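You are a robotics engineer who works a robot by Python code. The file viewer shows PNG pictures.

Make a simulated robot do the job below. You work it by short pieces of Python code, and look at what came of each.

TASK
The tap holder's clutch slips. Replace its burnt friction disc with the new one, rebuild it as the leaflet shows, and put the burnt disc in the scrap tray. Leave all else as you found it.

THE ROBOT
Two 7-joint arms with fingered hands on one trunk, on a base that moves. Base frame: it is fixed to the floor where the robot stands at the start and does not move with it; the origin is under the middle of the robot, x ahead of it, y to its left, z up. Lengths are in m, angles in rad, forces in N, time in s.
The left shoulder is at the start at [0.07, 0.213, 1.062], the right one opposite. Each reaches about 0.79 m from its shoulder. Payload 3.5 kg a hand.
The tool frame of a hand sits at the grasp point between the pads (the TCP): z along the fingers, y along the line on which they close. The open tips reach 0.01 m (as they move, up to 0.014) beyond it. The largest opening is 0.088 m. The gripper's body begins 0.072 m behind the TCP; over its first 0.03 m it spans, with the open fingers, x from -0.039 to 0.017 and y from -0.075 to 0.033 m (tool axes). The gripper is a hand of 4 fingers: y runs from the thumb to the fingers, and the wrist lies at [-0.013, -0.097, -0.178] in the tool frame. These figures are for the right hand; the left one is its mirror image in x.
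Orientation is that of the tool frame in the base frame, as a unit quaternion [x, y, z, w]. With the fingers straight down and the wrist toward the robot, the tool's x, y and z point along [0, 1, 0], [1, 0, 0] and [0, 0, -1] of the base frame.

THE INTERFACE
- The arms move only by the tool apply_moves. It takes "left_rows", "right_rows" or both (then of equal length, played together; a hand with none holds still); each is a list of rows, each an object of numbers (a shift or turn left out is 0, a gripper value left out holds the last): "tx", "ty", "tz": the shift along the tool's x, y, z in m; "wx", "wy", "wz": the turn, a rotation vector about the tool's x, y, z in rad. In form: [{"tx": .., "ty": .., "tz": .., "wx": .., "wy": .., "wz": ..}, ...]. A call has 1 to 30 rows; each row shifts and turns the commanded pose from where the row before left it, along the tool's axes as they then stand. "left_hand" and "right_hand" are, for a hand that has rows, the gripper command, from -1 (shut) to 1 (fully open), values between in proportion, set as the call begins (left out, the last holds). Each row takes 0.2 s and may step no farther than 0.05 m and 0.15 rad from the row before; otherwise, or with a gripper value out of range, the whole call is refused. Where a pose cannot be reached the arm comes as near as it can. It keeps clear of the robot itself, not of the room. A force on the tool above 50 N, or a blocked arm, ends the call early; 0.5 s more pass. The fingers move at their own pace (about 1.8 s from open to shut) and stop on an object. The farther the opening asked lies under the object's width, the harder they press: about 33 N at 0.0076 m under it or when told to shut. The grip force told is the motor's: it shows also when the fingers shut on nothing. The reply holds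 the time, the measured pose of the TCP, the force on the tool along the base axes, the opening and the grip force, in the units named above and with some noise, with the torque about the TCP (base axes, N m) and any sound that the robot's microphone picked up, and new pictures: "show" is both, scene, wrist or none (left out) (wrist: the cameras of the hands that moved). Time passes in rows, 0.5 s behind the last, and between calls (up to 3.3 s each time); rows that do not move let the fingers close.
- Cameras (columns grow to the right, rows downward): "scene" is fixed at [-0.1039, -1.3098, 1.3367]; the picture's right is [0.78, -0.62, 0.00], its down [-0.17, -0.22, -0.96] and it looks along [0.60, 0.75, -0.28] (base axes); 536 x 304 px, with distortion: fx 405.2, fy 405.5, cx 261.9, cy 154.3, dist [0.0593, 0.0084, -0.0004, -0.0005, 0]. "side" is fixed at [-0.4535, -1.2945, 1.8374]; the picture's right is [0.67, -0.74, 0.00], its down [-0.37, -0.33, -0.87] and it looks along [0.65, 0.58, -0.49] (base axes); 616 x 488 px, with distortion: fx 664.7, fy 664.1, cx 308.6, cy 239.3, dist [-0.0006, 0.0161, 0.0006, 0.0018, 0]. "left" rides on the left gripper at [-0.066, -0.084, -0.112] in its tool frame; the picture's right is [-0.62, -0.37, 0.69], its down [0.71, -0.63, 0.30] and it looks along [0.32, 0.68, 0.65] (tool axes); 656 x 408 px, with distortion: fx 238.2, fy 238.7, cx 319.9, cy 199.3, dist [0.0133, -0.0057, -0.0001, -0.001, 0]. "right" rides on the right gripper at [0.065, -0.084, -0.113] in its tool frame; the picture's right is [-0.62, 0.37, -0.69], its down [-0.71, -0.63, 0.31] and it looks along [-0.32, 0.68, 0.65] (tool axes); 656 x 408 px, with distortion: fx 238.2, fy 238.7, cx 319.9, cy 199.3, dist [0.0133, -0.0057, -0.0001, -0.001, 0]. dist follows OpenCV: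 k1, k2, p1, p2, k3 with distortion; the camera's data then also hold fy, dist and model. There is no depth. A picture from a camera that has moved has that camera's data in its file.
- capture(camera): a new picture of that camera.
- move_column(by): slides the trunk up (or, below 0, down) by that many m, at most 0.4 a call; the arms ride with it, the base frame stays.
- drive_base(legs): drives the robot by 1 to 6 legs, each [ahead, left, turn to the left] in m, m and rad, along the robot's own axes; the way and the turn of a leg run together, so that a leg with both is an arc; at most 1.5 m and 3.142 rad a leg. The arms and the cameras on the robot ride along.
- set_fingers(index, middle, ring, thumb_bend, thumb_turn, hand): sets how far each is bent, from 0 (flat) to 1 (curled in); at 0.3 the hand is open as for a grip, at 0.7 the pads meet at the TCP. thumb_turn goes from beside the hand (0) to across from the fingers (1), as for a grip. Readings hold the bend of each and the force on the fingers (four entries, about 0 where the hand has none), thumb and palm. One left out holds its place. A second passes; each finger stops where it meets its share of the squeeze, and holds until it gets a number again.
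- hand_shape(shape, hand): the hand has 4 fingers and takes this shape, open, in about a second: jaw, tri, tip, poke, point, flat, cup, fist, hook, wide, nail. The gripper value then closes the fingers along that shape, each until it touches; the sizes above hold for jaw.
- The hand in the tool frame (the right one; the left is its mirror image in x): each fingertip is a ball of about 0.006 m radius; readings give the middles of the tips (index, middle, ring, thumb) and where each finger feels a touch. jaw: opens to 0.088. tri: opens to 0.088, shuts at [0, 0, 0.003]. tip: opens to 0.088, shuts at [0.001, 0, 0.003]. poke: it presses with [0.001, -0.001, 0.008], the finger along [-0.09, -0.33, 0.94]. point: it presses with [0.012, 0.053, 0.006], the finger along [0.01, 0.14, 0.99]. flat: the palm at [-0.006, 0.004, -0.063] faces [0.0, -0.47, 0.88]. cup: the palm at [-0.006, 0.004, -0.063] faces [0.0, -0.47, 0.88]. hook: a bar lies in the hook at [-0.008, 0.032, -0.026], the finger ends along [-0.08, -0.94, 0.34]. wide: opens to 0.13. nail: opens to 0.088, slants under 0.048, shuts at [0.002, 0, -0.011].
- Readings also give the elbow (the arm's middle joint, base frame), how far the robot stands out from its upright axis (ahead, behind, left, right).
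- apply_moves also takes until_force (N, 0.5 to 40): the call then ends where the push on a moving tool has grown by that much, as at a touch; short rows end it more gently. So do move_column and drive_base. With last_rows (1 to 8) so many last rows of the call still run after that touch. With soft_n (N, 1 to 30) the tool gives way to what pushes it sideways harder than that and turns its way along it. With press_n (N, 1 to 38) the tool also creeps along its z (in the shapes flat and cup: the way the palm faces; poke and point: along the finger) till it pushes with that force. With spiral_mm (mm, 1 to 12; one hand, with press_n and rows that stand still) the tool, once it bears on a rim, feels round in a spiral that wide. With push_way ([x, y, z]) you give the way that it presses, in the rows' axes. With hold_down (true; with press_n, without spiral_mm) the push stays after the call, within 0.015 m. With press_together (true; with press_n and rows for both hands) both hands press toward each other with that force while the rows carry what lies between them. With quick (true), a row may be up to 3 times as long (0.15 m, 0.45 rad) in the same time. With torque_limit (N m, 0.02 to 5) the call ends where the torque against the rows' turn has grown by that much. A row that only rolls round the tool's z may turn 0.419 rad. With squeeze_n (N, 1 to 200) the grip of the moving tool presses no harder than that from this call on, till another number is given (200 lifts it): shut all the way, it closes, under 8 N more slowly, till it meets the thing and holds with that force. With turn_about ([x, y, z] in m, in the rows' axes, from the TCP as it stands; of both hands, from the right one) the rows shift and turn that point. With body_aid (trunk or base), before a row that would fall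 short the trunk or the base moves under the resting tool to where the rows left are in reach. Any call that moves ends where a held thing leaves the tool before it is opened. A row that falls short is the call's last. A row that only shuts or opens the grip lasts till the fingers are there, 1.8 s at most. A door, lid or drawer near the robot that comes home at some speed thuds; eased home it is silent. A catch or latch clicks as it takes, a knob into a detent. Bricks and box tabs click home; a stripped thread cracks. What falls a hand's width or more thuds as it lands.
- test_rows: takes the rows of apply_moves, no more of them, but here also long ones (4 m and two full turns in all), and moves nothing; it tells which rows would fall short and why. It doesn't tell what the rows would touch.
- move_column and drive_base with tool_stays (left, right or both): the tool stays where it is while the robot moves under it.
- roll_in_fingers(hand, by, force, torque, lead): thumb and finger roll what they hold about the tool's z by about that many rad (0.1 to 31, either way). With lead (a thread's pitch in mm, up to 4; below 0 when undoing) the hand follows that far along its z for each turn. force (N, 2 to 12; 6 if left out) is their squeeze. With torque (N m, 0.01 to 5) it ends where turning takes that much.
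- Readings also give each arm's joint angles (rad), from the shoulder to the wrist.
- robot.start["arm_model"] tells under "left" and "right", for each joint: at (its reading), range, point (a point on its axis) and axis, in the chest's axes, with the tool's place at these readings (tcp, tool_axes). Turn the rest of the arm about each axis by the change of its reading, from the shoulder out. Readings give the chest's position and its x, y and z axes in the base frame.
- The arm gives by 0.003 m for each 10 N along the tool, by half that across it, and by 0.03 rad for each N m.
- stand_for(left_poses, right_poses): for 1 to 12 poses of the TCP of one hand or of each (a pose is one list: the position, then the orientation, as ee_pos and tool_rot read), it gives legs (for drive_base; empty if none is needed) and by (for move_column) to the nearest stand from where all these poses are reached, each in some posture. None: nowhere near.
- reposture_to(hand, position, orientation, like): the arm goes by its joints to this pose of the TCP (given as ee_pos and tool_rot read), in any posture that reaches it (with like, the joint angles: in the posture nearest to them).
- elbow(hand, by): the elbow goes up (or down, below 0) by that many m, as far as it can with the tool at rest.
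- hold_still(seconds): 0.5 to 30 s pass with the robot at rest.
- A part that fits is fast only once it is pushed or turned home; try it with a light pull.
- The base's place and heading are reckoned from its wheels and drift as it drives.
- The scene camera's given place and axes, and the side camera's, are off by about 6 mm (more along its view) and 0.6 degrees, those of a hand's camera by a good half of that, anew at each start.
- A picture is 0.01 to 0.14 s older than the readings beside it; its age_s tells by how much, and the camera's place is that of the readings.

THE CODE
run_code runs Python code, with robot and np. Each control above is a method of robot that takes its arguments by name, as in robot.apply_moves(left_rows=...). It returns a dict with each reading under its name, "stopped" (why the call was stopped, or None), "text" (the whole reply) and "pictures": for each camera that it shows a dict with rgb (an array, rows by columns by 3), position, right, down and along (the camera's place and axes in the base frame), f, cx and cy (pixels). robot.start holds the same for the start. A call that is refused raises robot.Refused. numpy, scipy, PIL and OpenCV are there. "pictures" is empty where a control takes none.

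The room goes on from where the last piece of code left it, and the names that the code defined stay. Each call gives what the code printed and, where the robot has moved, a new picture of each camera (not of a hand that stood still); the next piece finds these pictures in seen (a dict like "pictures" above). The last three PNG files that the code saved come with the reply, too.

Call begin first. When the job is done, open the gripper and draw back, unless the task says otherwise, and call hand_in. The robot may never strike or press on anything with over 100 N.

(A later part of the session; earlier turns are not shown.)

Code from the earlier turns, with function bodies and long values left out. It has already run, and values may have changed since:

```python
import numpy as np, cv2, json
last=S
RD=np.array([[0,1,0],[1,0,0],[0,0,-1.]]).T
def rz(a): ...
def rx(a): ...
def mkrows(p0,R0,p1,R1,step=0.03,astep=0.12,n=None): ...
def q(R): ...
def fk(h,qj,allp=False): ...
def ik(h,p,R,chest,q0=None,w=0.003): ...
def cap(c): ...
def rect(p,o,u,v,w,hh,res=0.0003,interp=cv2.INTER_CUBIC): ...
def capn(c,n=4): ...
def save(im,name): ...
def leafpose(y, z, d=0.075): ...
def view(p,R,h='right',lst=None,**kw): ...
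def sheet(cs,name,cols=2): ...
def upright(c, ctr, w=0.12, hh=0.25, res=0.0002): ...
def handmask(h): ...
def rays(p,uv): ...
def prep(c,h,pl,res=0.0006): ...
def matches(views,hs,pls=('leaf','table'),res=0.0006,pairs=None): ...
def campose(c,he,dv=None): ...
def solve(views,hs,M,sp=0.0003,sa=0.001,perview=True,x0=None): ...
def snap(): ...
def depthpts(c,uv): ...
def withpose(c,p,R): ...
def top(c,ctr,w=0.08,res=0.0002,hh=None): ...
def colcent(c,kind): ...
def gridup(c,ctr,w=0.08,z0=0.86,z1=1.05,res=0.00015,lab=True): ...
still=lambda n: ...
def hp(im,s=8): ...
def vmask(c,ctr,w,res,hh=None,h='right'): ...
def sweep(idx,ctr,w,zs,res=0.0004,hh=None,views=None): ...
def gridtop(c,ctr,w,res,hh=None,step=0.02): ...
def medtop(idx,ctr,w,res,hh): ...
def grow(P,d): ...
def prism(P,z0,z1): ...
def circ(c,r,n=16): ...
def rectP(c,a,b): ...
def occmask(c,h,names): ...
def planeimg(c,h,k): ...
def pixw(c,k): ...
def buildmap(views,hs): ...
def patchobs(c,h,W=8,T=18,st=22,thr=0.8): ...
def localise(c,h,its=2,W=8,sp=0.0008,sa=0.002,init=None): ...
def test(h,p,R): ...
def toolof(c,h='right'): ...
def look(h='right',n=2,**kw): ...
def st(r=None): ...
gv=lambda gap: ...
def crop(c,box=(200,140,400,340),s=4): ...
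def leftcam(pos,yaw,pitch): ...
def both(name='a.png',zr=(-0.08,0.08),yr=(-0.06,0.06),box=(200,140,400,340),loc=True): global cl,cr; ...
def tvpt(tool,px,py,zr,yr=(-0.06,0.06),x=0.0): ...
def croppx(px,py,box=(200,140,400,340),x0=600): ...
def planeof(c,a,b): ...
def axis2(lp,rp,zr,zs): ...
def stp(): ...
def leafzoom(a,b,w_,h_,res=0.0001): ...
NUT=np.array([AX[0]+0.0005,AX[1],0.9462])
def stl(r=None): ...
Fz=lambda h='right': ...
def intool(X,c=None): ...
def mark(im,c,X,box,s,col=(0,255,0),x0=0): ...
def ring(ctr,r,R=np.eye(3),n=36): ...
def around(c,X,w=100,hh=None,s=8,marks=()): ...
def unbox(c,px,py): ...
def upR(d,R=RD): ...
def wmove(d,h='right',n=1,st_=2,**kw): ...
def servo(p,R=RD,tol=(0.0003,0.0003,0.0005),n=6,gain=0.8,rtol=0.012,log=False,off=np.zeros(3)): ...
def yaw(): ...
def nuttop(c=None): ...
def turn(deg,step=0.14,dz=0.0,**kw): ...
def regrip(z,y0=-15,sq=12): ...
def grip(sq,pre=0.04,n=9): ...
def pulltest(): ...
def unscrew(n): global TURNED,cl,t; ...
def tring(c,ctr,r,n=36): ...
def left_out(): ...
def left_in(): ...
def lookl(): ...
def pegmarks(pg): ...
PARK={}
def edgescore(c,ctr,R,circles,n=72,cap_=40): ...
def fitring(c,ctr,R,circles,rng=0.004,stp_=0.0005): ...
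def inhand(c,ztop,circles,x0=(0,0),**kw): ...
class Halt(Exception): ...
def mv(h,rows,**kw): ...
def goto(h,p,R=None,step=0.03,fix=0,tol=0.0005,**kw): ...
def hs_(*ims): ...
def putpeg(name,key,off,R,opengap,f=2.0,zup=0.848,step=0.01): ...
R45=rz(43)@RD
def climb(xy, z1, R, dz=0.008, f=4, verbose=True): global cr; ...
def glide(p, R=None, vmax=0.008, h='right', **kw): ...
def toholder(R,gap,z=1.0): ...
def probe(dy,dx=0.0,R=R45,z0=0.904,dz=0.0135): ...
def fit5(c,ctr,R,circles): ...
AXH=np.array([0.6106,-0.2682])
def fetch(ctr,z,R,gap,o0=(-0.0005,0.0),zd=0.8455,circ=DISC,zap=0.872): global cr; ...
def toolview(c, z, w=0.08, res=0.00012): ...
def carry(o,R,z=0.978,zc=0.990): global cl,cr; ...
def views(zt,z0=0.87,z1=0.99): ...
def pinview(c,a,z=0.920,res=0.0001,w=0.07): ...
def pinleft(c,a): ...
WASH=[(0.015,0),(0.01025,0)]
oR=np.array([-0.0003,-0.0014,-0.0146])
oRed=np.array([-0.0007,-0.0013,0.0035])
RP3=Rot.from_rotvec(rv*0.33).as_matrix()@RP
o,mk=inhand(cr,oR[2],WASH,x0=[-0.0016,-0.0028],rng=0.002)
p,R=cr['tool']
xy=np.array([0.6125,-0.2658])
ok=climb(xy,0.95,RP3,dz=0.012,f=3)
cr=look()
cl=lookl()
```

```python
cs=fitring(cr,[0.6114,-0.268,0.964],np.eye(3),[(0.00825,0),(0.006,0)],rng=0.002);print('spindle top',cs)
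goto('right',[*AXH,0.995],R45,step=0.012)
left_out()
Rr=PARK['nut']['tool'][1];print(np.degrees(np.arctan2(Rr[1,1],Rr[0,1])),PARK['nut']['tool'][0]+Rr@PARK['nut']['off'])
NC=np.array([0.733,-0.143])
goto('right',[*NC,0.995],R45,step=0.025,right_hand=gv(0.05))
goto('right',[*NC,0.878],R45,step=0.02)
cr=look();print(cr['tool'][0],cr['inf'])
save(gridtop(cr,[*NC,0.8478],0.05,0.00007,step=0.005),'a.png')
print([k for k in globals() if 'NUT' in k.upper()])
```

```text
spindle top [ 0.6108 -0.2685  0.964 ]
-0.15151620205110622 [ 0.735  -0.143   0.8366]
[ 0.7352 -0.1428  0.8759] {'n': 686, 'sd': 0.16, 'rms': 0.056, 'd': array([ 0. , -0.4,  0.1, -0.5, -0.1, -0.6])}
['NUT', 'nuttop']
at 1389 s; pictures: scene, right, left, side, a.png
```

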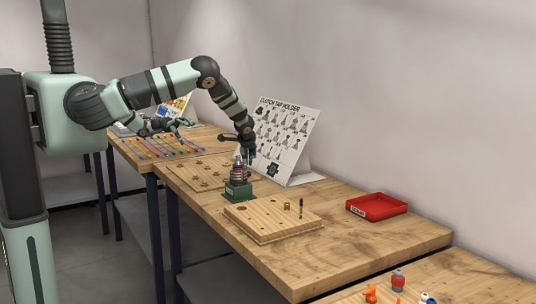

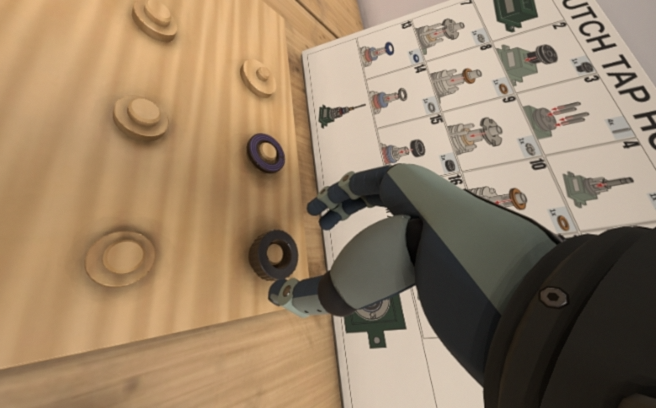

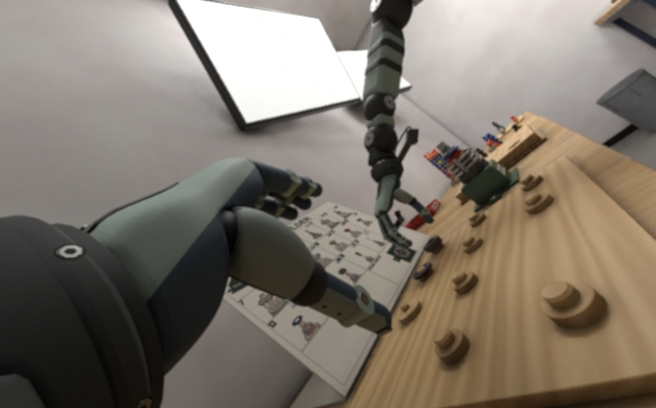

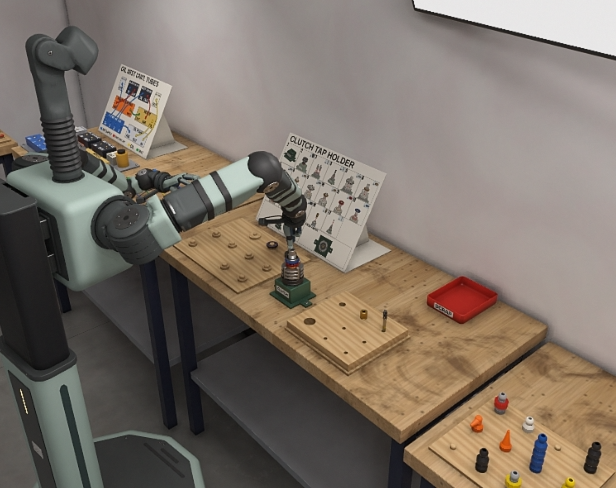

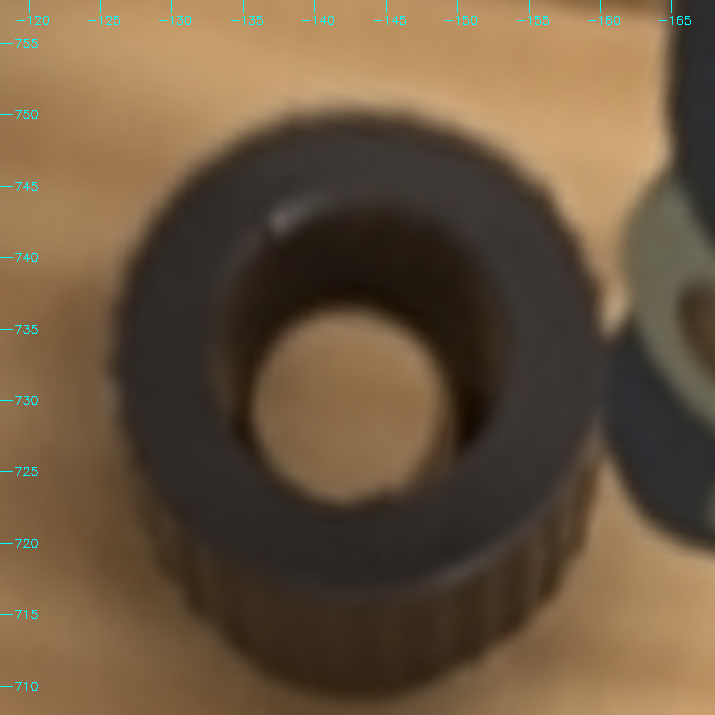

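```python
print(NUT)
NUTC=[(0.0168,0),(0.01025,0)]
Xn=np.array([0.7335,-0.1431,0.8478])
tg=np.array([*Xn[:2],0.868])-R45@np.array([0,-0.0005,0])
cr=servo(tg,R45,tol=(0.0006,0.0006,0.002),n=2)
ok=climb(tg[:2],0.846,R45,dz=0.011,f=2);assert ok
cr=servo([*tg[:2],0.8450],R45,tol=(0.0006,0.0006,0.0005),n=3)
mv('right',still(9),right_hand=-1,squeeze_n=12);st()
cr=look();zt=intool(Xn,cr)[2];o,mk=inhand(cr,zt,NUTC,rng=0.002);print(o)
im1=around(cr,cr['tool'][0],140,140,5,mk)
wmove([0,0,0.016],n=8,st_=3);st()
cr=look();o,mk=inhand(cr,zt,NUTC,x0=o[:2],rng=0.002);print(o,cr['tool'][0],yaw())
p,R=cr['tool'];save(hs_(im1,around(cr,p,140,140,5,mk+[ring(p+R@(o+[0,0,0.012]),0.0168)])),'a.png')
```

```text
[ 0.6116 -0.2679  0.9462]
servo 2 err mm [ 0.01  0.16 -1.3 ] mrad [-1.  2. -1.] sd 0.15
   at [ 733.9 -142.9  869.3] F [0.03, 0.28, 0.25] gap 0.0511
   at [ 733.7 -143.1  860.7] F [-0.02, -0.08, 0.03] gap 0.0511
   at [ 733.  -142.5  848. ] F [0.02, -0.06, -0.13] gap 0.0511
   at [ 734.  -141.7  846.6] F [0.22, -0.16, 0.24] gap 0.0511
servo 2 err mm [-0.56  0.6   0.2 ] mrad [-1.  2. -1.] sd 0.18
pos [0.7345, -0.1434, 0.8455] F [0.05, 0.04, 0.04] T [0.01, -0.01, 0.03] gap 0.0258 grip 12.4 ff [5.8, 5.6, 0.0, 0.0, 11.2, 0.1] tips [[8.0, 18.4, 3.1], [-7.9, 17.3, 3.1], [1.0, -22.1, 2.5]] stop None [('right_touch', [[0.0068, 0.0153, 0.0031], [-0.0047, 0.014, 0.0025], None, [-0.0005, -0.0186, 0.0034]])]
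[ 0.0019 -0.0019 -0.0031]
pos [0.7333, -0.1439, 0.8597] F [-0.24, 0.04, -0.31] T [0.0, 0.03, 0.01] gap 0.0252 grip 11.5 ff [5.9, 5.7, 0.0, 0.0, 11.4, 0.0] tips [[8.0, 18.4, 3.1], [-6.4, 16.6, 3.8], [-0.1, -21.8, 3.2]] stop None [('right_touch', [[0.0067, 0.0142, 0.0031], [-0.0049, 0.0141, 0.0036], None, [0.0, -0.0182, 0.0032]])]
[ 0.0017 -0.0021 -0.0031] [ 0.7339 -0.1437  0.8602] 42.86585756314043
at 1403 s; pictures: scene, right, side, a.png
```

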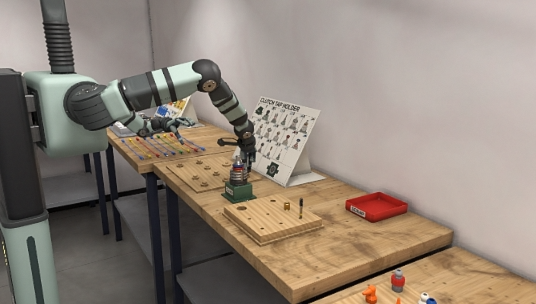

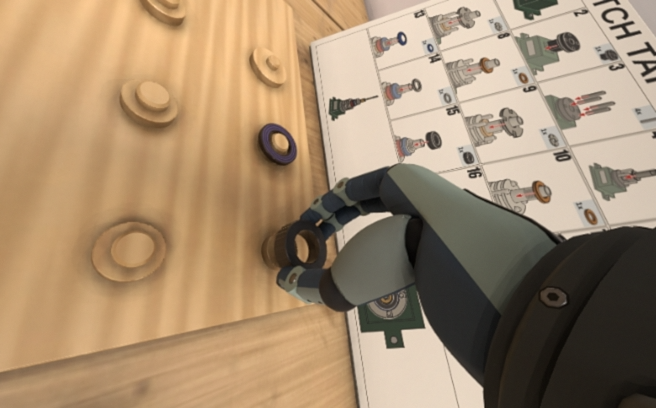

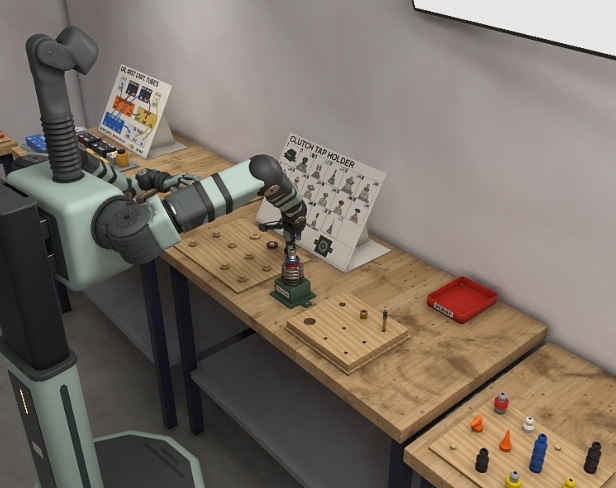

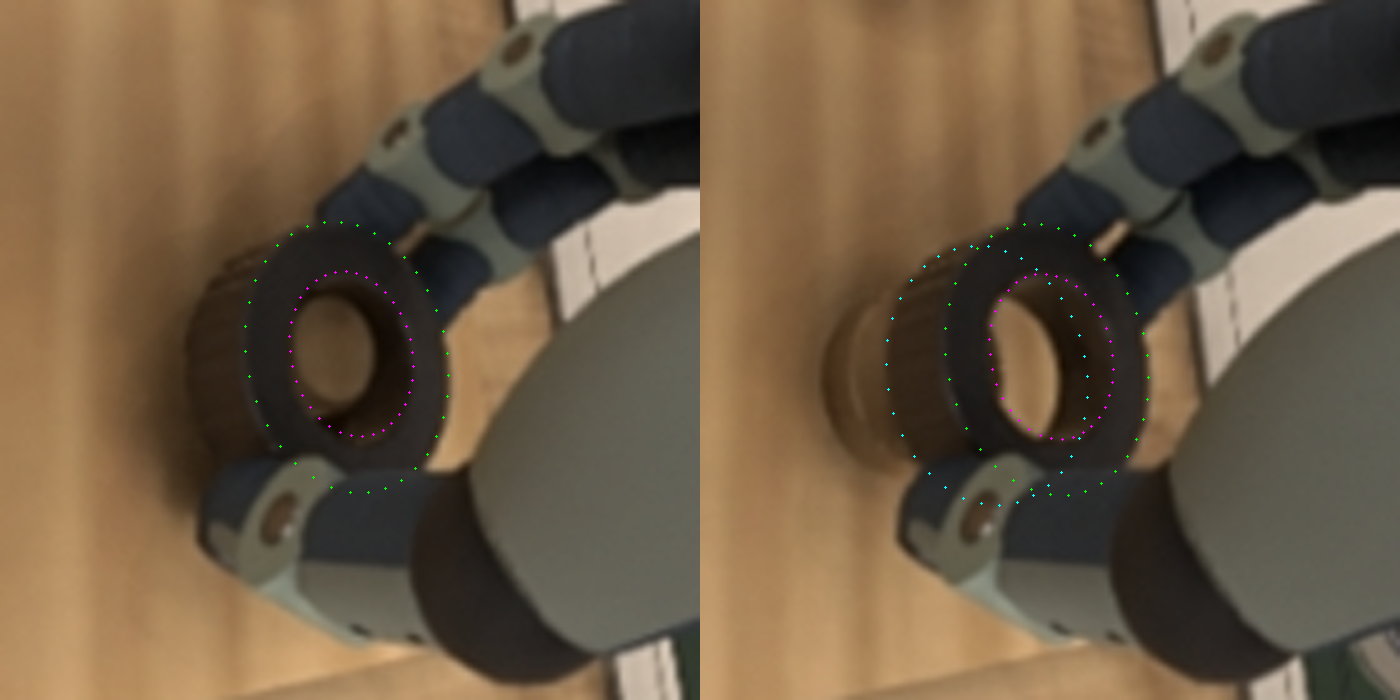

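```python
AXH=np.array([0.6112,-0.2683])
oN=o.copy();RP=rz(45)@RD
carry(oN,RP,z=0.978);st()
o,mk=inhand(cr,oN[2],NUTC,x0=oN[:2],rng=0.002);p,R=cr['tool'];print(o,p+R@o)
B=p+R@(o+[0,0,0.012])
save(hs_(around(cr,cr['tool'][0],140,140,5,mk+[ring([*AXH,0.950],0.00925)]),gridup(cl,AXH,0.07,0.925,0.995,0.0001)),'a.png')
save(around(cl,B,70,70,9,mk+[ring(B,0.0168),ring([*AXH,0.964],0.00825)]),'b.png')
```

```text
servo 3 err mm [ 0.17 -0.27 -0.52] mrad [ 3. -1. -0.] sd 0.22
pos [0.6137, -0.267, 0.978] F [-0.13, -0.04, -0.07] T [0.01, -0.04, -0.02] gap 0.027 grip 8.8 ff [5.0, 3.7, 0.0, 0.0, 8.6, 0.0] tips [[8.2, 16.6, 3.8], [-8.1, 16.1, 2.9], [0.0, -22.7, 2.2]] stop None [('right_touch', [[0.0072, 0.0134, 0.0026], [-0.0049, 0.0131, 0.0031], None, [0.0002, -0.0192, 0.0024]])]
[ 0.0015 -0.0026 -0.0031] [ 0.6109 -0.2685  0.9816]
at 1420 s; pictures: scene, right, left, side, a.png, b.png
```

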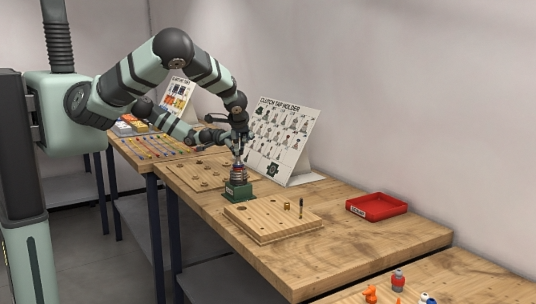

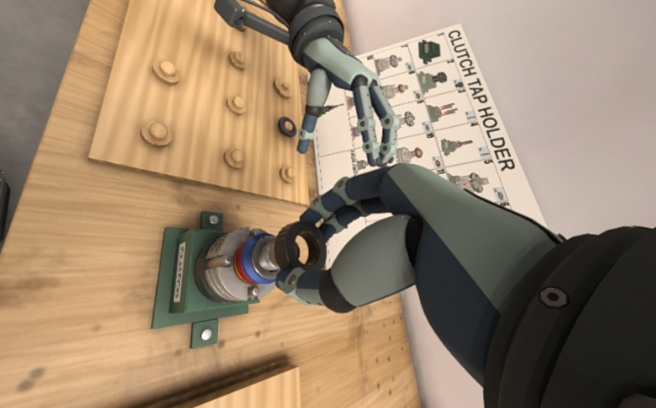

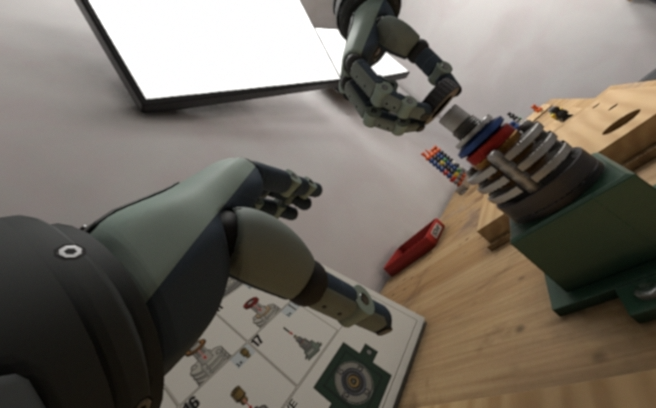

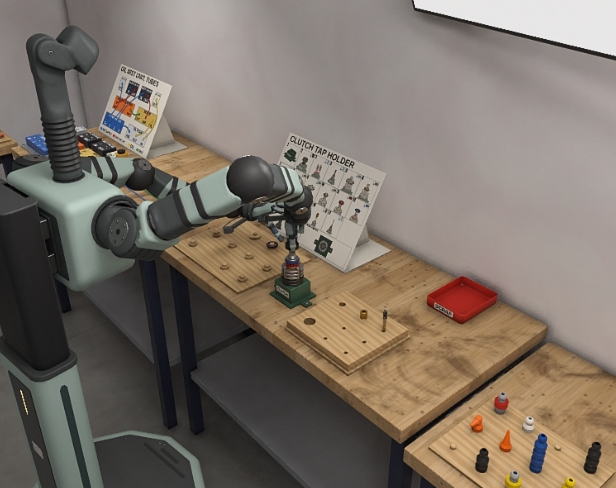

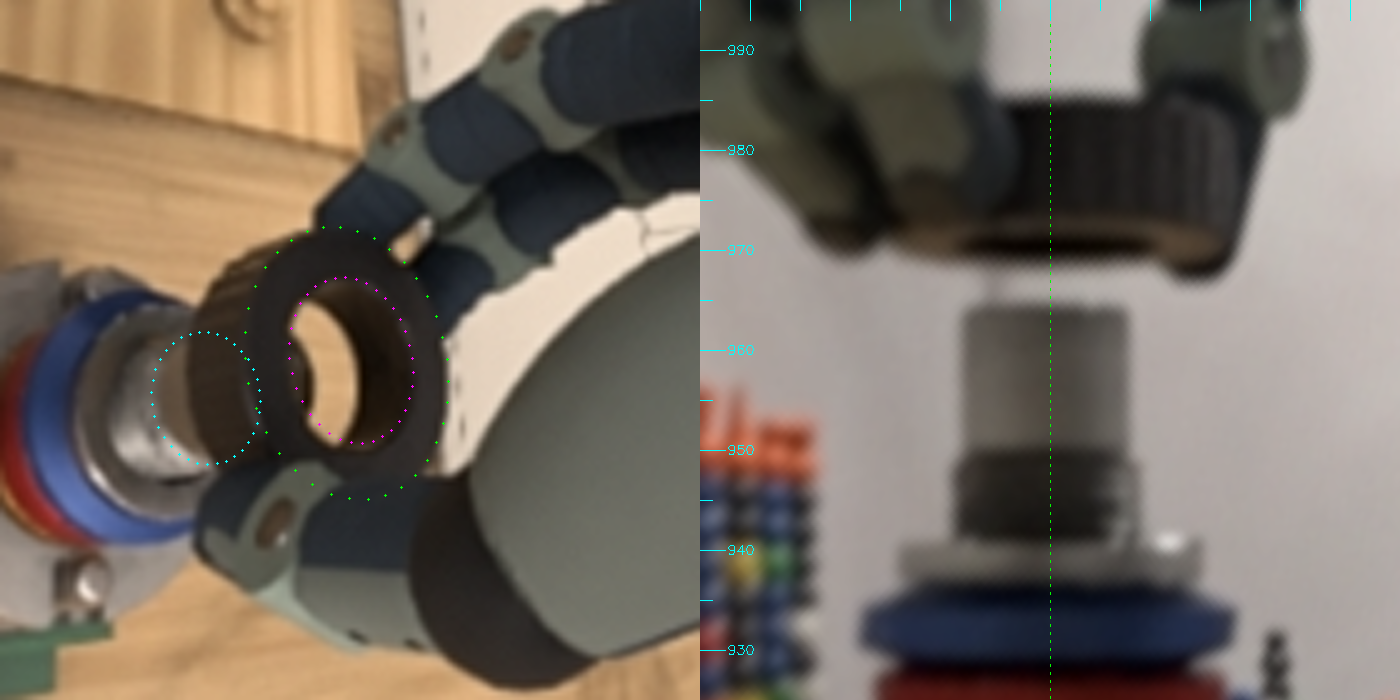

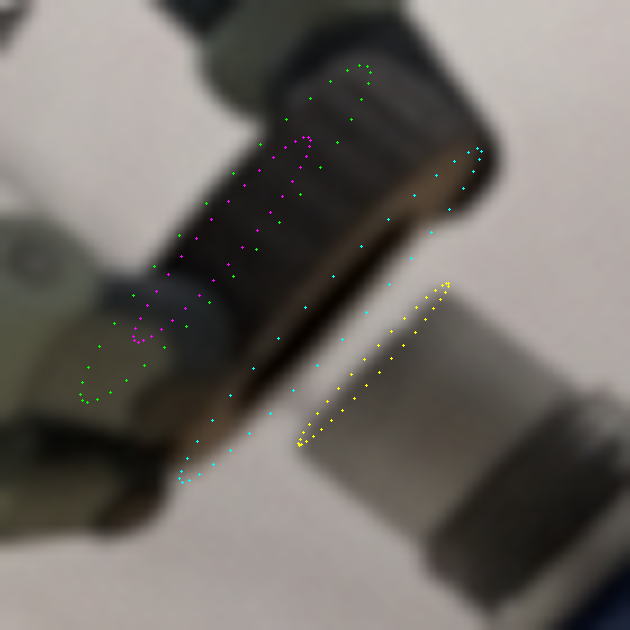

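```python
oN=np.array([0.002,-0.0032,-0.0041])
xy=np.array([0.6114,-0.2684])-(RP@(oN*[1,1,0]))[:2]
cr=servo([*xy,0.976],RP,tol=(0.0004,0.0004,0.002),n=3,rtol=0.008)
ok=climb(xy,0.9615,RP,dz=0.007,f=2)
if ok:
    cr=servo([*xy,0.961],RP,tol=(0.0004,0.0004,0.001),n=3,rtol=0.008)
    r=wmove([0,0,-0.009],n=12,st_=3,until_force=2);cr=look();print(cr['tool'][0])
cl=lookl();st();print(nuttop(cl)[0])
o,mk=inhand(cr,oN[2],NUTC,x0=oN[:2],rng=0.002);p,R=cr['tool'];print(o,p+R@o)
save(hs_(around(cr,cr['tool'][0],140,140,5,mk),gridup(cl,AXH,0.07,0.915,0.985,0.0001)),'a.png')
```

```text
servo 2 err mm [-0.27 -0.04 -0.71] mrad [ 3. -2. -0.] sd 0.22
   at [ 615.3 -267.5  976.7] F [0.59, -0.07, -0.64] gap 0.027
   at [ 616.2 -268.3  970.6] F [0.12, -0.01, -0.63] gap 0.027
   at [ 613.3 -267.7  963.1] F [-0.23, 0.17, -0.22] gap 0.027
   at [ 614.9 -267.1  961.9] F [-0.29, -0.07, -0.79] gap 0.027
servo 3 err mm [-0.04 -0.23  0.05] mrad [ 3. -1. -0.] sd 0.2
  (touch stop: stopped in row 1)
[ 0.6151 -0.2675  0.9548]
pos [0.614, -0.2675, 0.9555] F [-0.3, 1.2, 0.4] T [0.01, -0.03, 0.01] gap 0.0248 grip 9.6 ff [4.7, 4.7, 0.0, 0.0, 8.9, 0.0] tips [[6.9, 17.7, 3.6], [-6.4, 17.8, 4.5], [0.7, -23.1, 2.3]] stop stopped in row 12 (right hand): the force on the tool changed by as much as was asked; the commanded pose now lies on the row's line, as far along as the tool got [('right_touch', [[0.0065, 0.0132, 0.0029], [-0.004, 0.0134, 0.0044], None, [-0.0004, -0.0193, 0.0032]])]
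[0.9686 0.9743]
[ 0.0024 -0.0036 -0.0041] [ 0.6109 -0.2684  0.9589]
at 1431 s; pictures: scene, right, side, a.png
```

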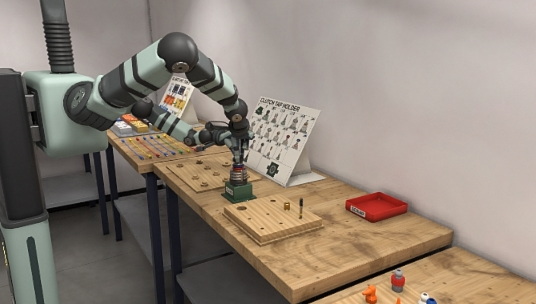

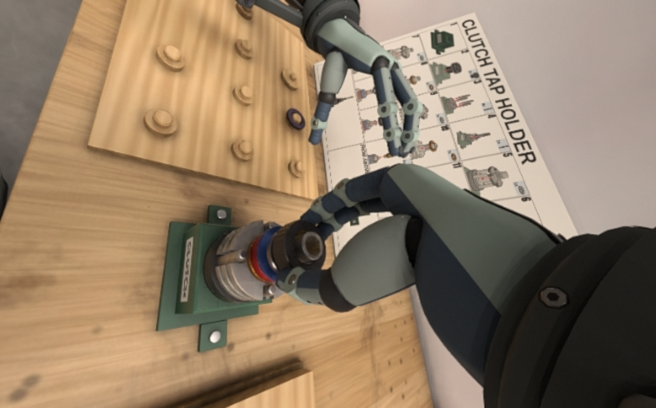

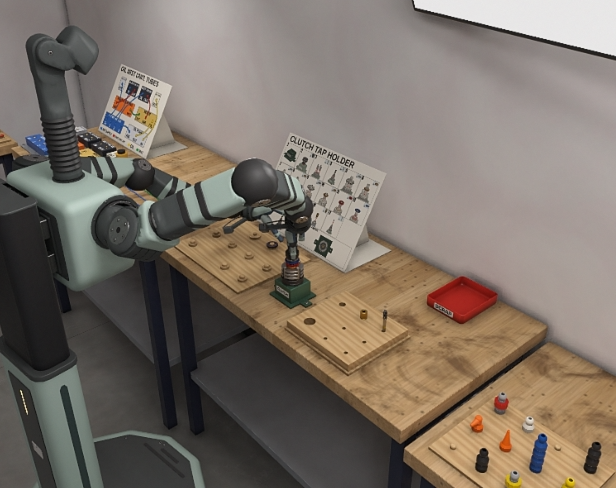

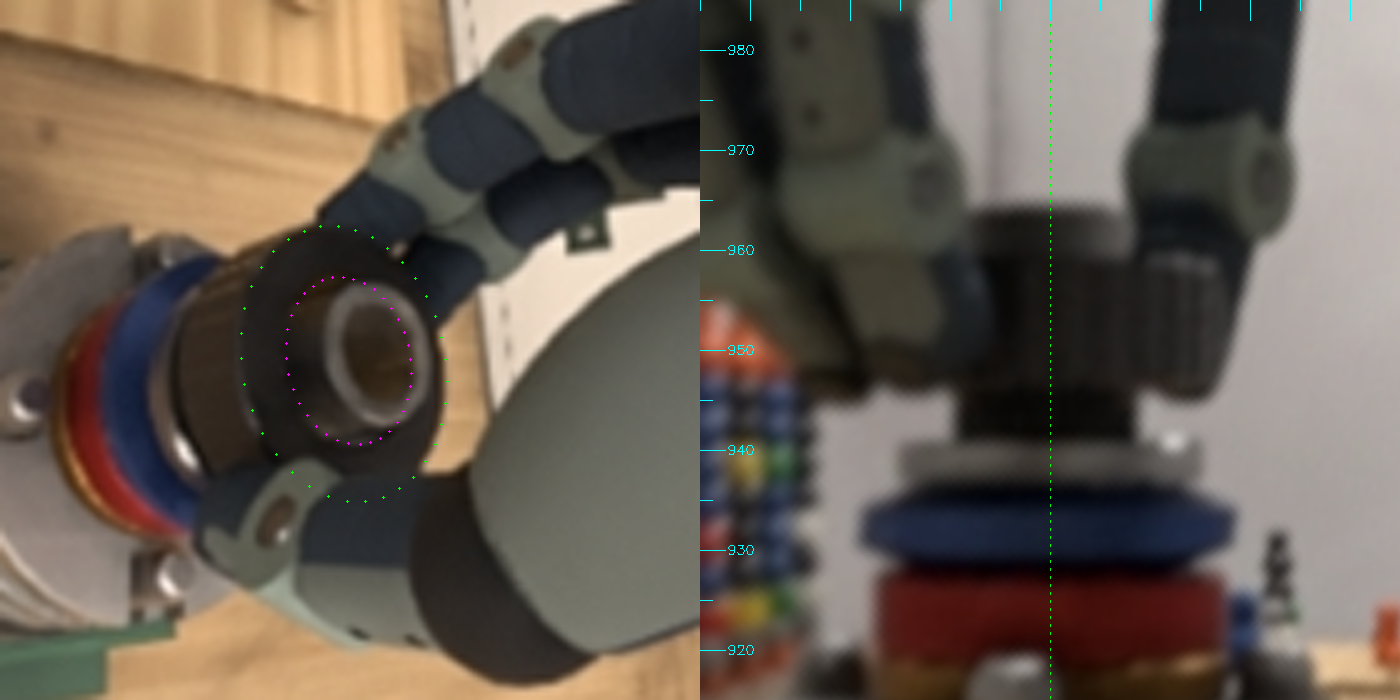

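```python
wmove([0.0002,0.0005,0],st_=2);stp()
r=turn(-60,dz=-0.0004,turn_about=[0.0022,-0.0034,0.0],torque_limit=0.15);st();print(yaw())
mv('right',still(5),right_hand=gv(0.049))
cl=lookl();cr=look();print(nuttop(cl)[0])
save(hs_(around(cr,cr['tool'][0],140,140,5),gridup(cl,AXH,0.07,0.915,0.985,0.0001)),'a.png')
```

```text
[0.6136, -0.2674, 0.9554] [0.29, -0.49, -0.12] 0.0253 [5.5, 4.9, 0.0, 0.0, 10.7, 0.0] None []
pos [0.6145, -0.2714, 0.9555] F [-1.52, 1.01, -3.56] T [0.01, 0.0, 0.02] gap 0.0257 grip 11.4 ff [5.8, 4.3, 0.0, 0.1, 11.5, 0.0] tips [[6.9, 17.7, 3.6], [-7.0, 16.1, 2.7], [0.4, -22.9, 2.6]] stop None [('right_touch', [[0.0069, 0.014, 0.0026], [-0.0059, 0.0123, 0.0029], None, [0.0017, -0.0188, 0.0027]])]
-14.953763191612014
[0.9586 0.9582]
at 1436 s; pictures: scene, right, side, a.png
```

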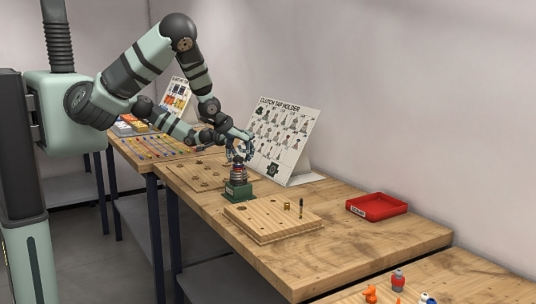

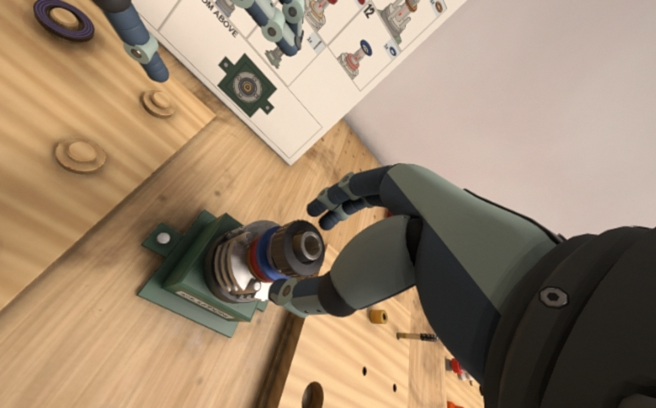

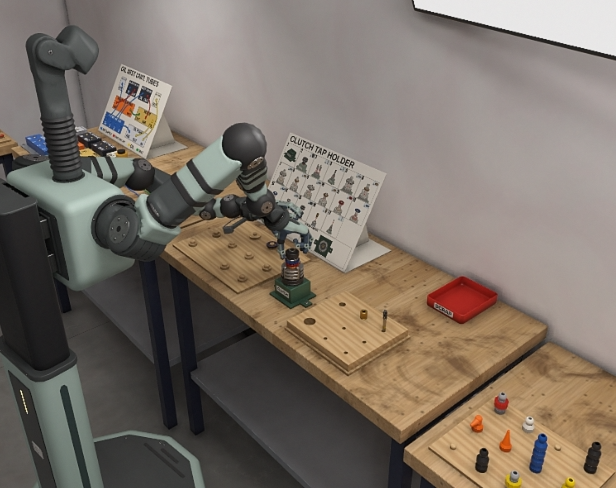

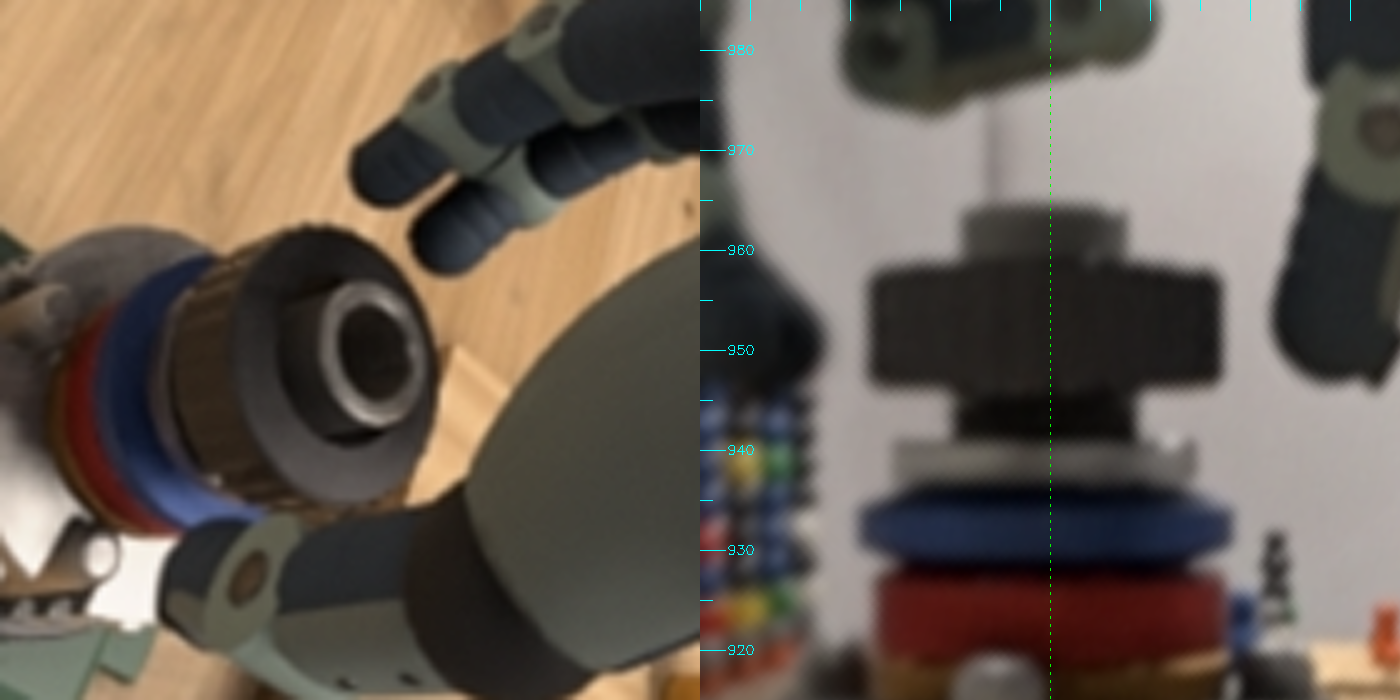

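```python
import time
AXN=np.array([0.6113,-0.2682])
def stroke_in(ztop,y0=105,deg=120,sq=12,tl=0.15,step=0.14):
    mv('right',still(3),right_hand=gv(0.049))
    turn(y0-yaw())
    R=rz(y0)@RD;tg=np.array([*AXN,ztop-0.003])-R@np.array([0,-0.0005,0])
    c=servo(tg,R,tol=(0.0005,0.0005,0.0006),n=3)
    grip(sq,pre=0.04,n=7)
    f0=last.get('right_mean force');ya=yaw()
    r=turn(-deg,dz=-0.0015*deg/360,step=step,torque_limit=tl,turn_about=[0,-0.0005,0])
    out=dict(turned=round(ya-yaw(),1),stop=r['stopped'],F0=f0,F=r.get('right_mean force',r['right_ft_force']),T=r['right_ft_torque'],gap=r['right_finger_gap'],ff=r['right_finger forces'])
    mv('right',still(5),right_hand=gv(0.049))
    return out
zt=0.9584;t0=time.time()
for k in range(3):
    out=stroke_in(zt);h,cl=nuttop();print(k,out,h,round(time.time()-t0))
    if out['stop']: break
    zt-=0.0005
cr=look()
save(hs_(around(cr,cr['tool'][0],140,140,5),gridup(cl,AXH,0.07,0.915,0.985,0.0001)),'a.png')
```

```text
servo 3 err mm [ 0.45 -0.66 -0.48] mrad [ 0.  1. -1.] sd 0.41
0 {'turned': np.float64(119.7), 'stop': None, 'F0': [-0.28, 0.55, 0.43], 'F': [1.41, 0.1, 1.57], 'T': [-0.04, -0.02, 0.04], 'gap': 0.0266, 'ff': [6.1, 6.0, 0.1, 0.1, 10.5, 0.0]} [0.958  0.9577] 40
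servo 3 err mm [0.52 0.39 0.29] mrad [ 4. -2. -5.] sd 0.41
1 {'turned': np.float64(120.0), 'stop': None, 'F0': [0.39, 0.35, -0.1], 'F': [-0.19, -0.87, 0.18], 'T': [0.0, 0.01, 0.01], 'gap': 0.0257, 'ff': [6.6, 5.2, 0.0, 0.0, 11.2, 0.1]} [0.9576 0.9572] 80
servo 3 err mm [ 0.44 -0.43 -0.15] mrad [ 5. -4.  3.] sd 0.41
2 {'turned': np.float64(119.9), 'stop': None, 'F0': [0.49, 0.39, 0.04], 'F': [-1.63, 0.58, -0.05], 'T': [0.0, 0.02, 0.05], 'gap': 0.0279, 'ff': [5.4, 4.8, 0.0, 0.0, 11.4, 0.0]} [0.9571 0.9567] 120
at 1484 s; pictures: scene, side, a.png
```

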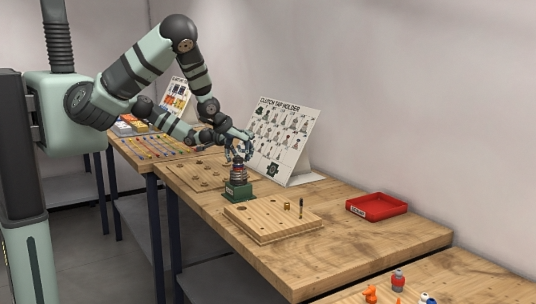

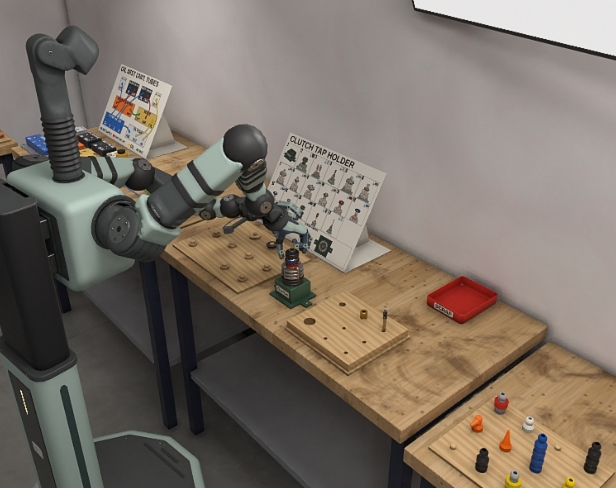

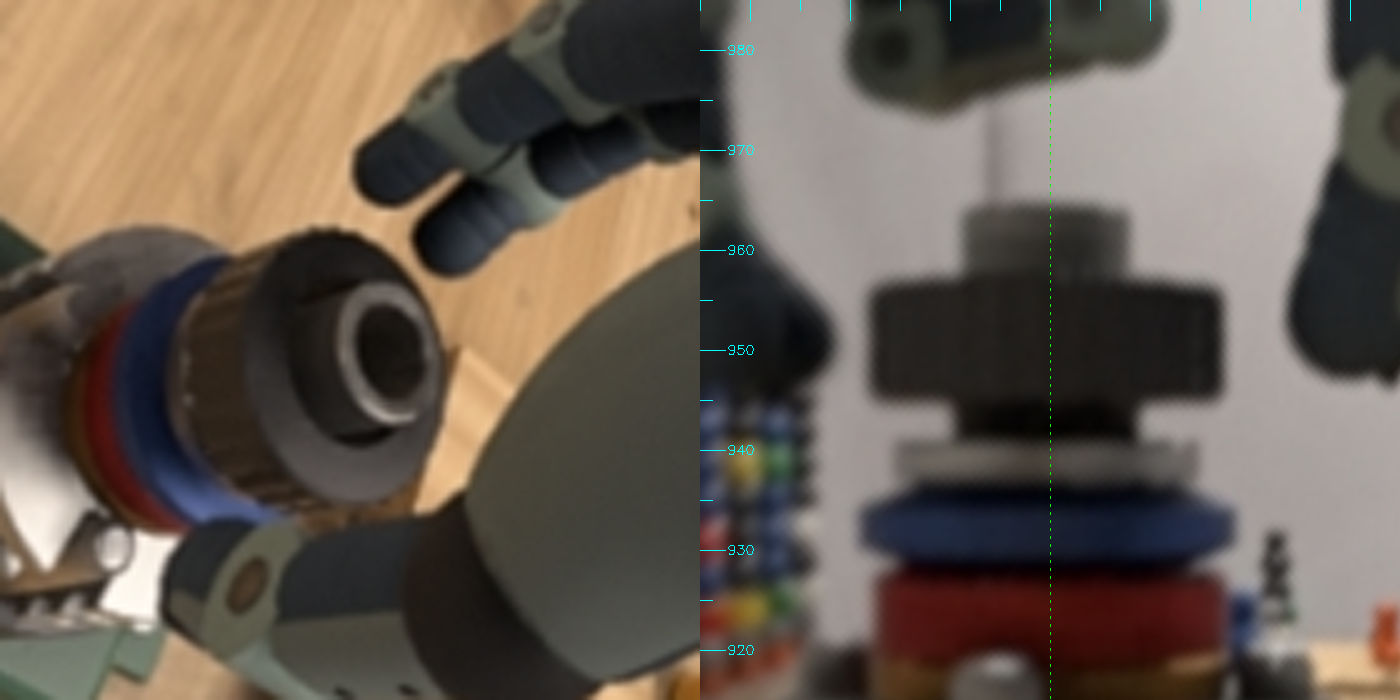

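```python
zt=0.9569;t0=time.time()
for k in range(6):
    out=stroke_in(zt);h,cl=nuttop();print(k,out,h,round(time.time()-t0))
    if out['stop']: break
    zt-=0.0005
cr=look()
save(hs_(around(cr,cr['tool'][0],140,140,5),gridup(cl,AXH,0.07,0.915,0.985,0.0001)),'a.png')
```

```text
servo 1 err mm [-0.05  0.3  -0.36] mrad [5. 1. 0.] sd 0.41
0 {'turned': np.float64(119.8), 'stop': None, 'F0': [-0.2, 0.47, 0.09], 'F': [-1.01, 0.68, -0.04], 'T': [-0.02, -0.01, 0.04], 'gap': 0.0277, 'ff': [4.8, 5.9, 0.1, 0.0, 11.2, 0.0]} [0.9565 0.9562] 29
servo 3 err mm [-0.94 -0.26 -0.42] mrad [ 3. -2.  2.] sd 0.41
1 {'turned': np.float64(120.0), 'stop': None, 'F0': [0.11, 0.27, -0.01], 'F': [-1.26, -1.8, 0.2], 'T': [-0.02, -0.02, 0.06], 'gap': 0.0284, 'ff': [3.8, 3.0, 0.0, 0.1, 8.1, 0.0]} [0.956  0.9556] 65
servo 0 err mm [-0.02 -0.49 -0.41] mrad [ 3. -1.  6.] sd 0.41
2 {'turned': np.float64(119.8), 'stop': None, 'F0': [0.13, 0.84, -0.06], 'F': [-2.05, -0.7, 0.19], 'T': [0.02, -0.01, 0.04], 'gap': 0.026, 'ff': [5.3, 4.1, 0.0, 0.0, 11.4, 0.0]} [0.9555 0.9551] 90
servo 3 err mm [ 0.05 -0.03 -0.39] mrad [ 1.  2. -5.] sd 0.42
3 {'turned': np.float64(120.0), 'stop': None, 'F0': [-0.65, 1.34, 0.02], 'F': [-0.06, 0.19, 0.18], 'T': [-0.02, 0.02, 0.02], 'gap': 0.0249, 'ff': [5.8, 6.3, 0.1, 0.0, 11.9, 0.0]} [0.955  0.9546] 130
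servo 3 err mm [ 0.2  -0.16  0.59] mrad [ 7. -2.  3.] sd 0.4
4 {'turned': np.float64(119.9), 'stop': None, 'F0': [-0.42, -0.37, 0.01], 'F': [-1.43, 0.96, -0.11], 'T': [0.03, 0.02, 0.02], 'gap': 0.0255, 'ff': [5.7, 5.3, 0.1, 0.1, 11.5, 0.0]} [0.9544 0.9541] 172
servo 3 err mm [ 0.58  0.79 -0.22] mrad [ 4. -1. -2.] sd 0.41
5 {'turned': np.float64(119.9), 'stop': None, 'F0': [0.71, -0.3, 0.03], 'F': [-2.11, -0.3, -0.22], 'T': [-0.02, -0.01, 0.05], 'gap': 0.0265, 'ff': [5.5, 4.7, 0.0, 0.0, 11.8, 0.1]} [0.954  0.9536] 212
at 1575 s; pictures: scene, right, side, a.png
```

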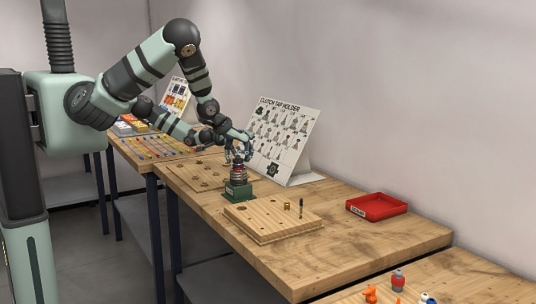

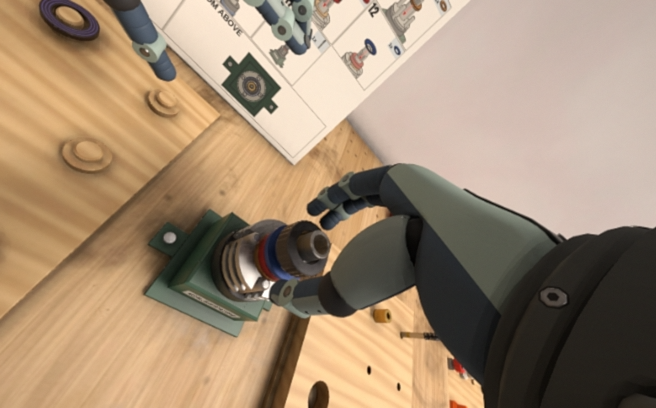

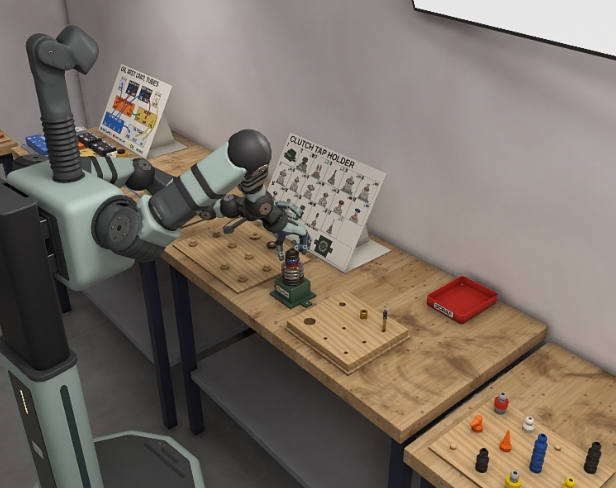

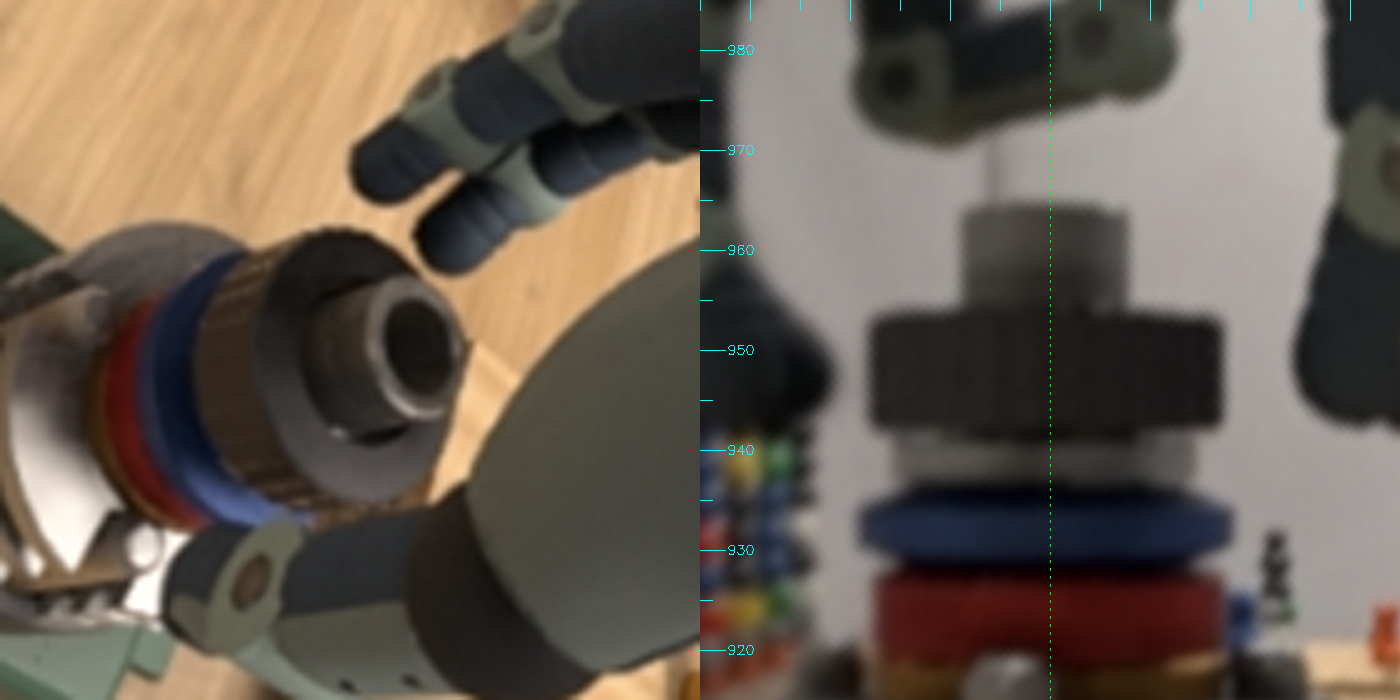

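```python
zt=0.9538;t0=time.time()
for k in range(2):
    out=stroke_in(zt,step=0.1);h,cl=nuttop();print(k,out,h,round(time.time()-t0))
    if out['stop']: break
    zt-=0.0005
cr=look()
save(hs_(around(cr,cr['tool'][0],140,140,5),gridup(cl,AXH,0.07,0.90,0.975,0.0001)),'a.png')
```

```text
servo 0 err mm [-0.21 -0.26  0.21] mrad [1. 4. 2.] sd 0.41
0 {'turned': np.float64(119.7), 'stop': None, 'F0': [-0.05, 0.6, 0.2], 'F': [-1.7, -0.83, 0.11], 'T': [-0.01, -0.02, 0.05], 'gap': 0.0269, 'ff': [4.6, 3.4, 0.0, 0.0, 8.6, 0.0]} [0.9534 0.953 ] 29
servo 3 err mm [ 0.31  0.52 -0.33] mrad [5. 0. 0.] sd 0.41
1 {'turned': np.float64(119.5), 'stop': None, 'F0': [-0.64, 0.58, -0.07], 'F': [-0.38, 0.5, -0.2], 'T': [0.05, 0.02, 0.1], 'gap': 0.0273, 'ff': [5.6, 5.2, 0.1, 0.0, 11.2, 0.1]} [0.9529 0.9526] 74
at 1610 s; pictures: scene, side, a.png
```

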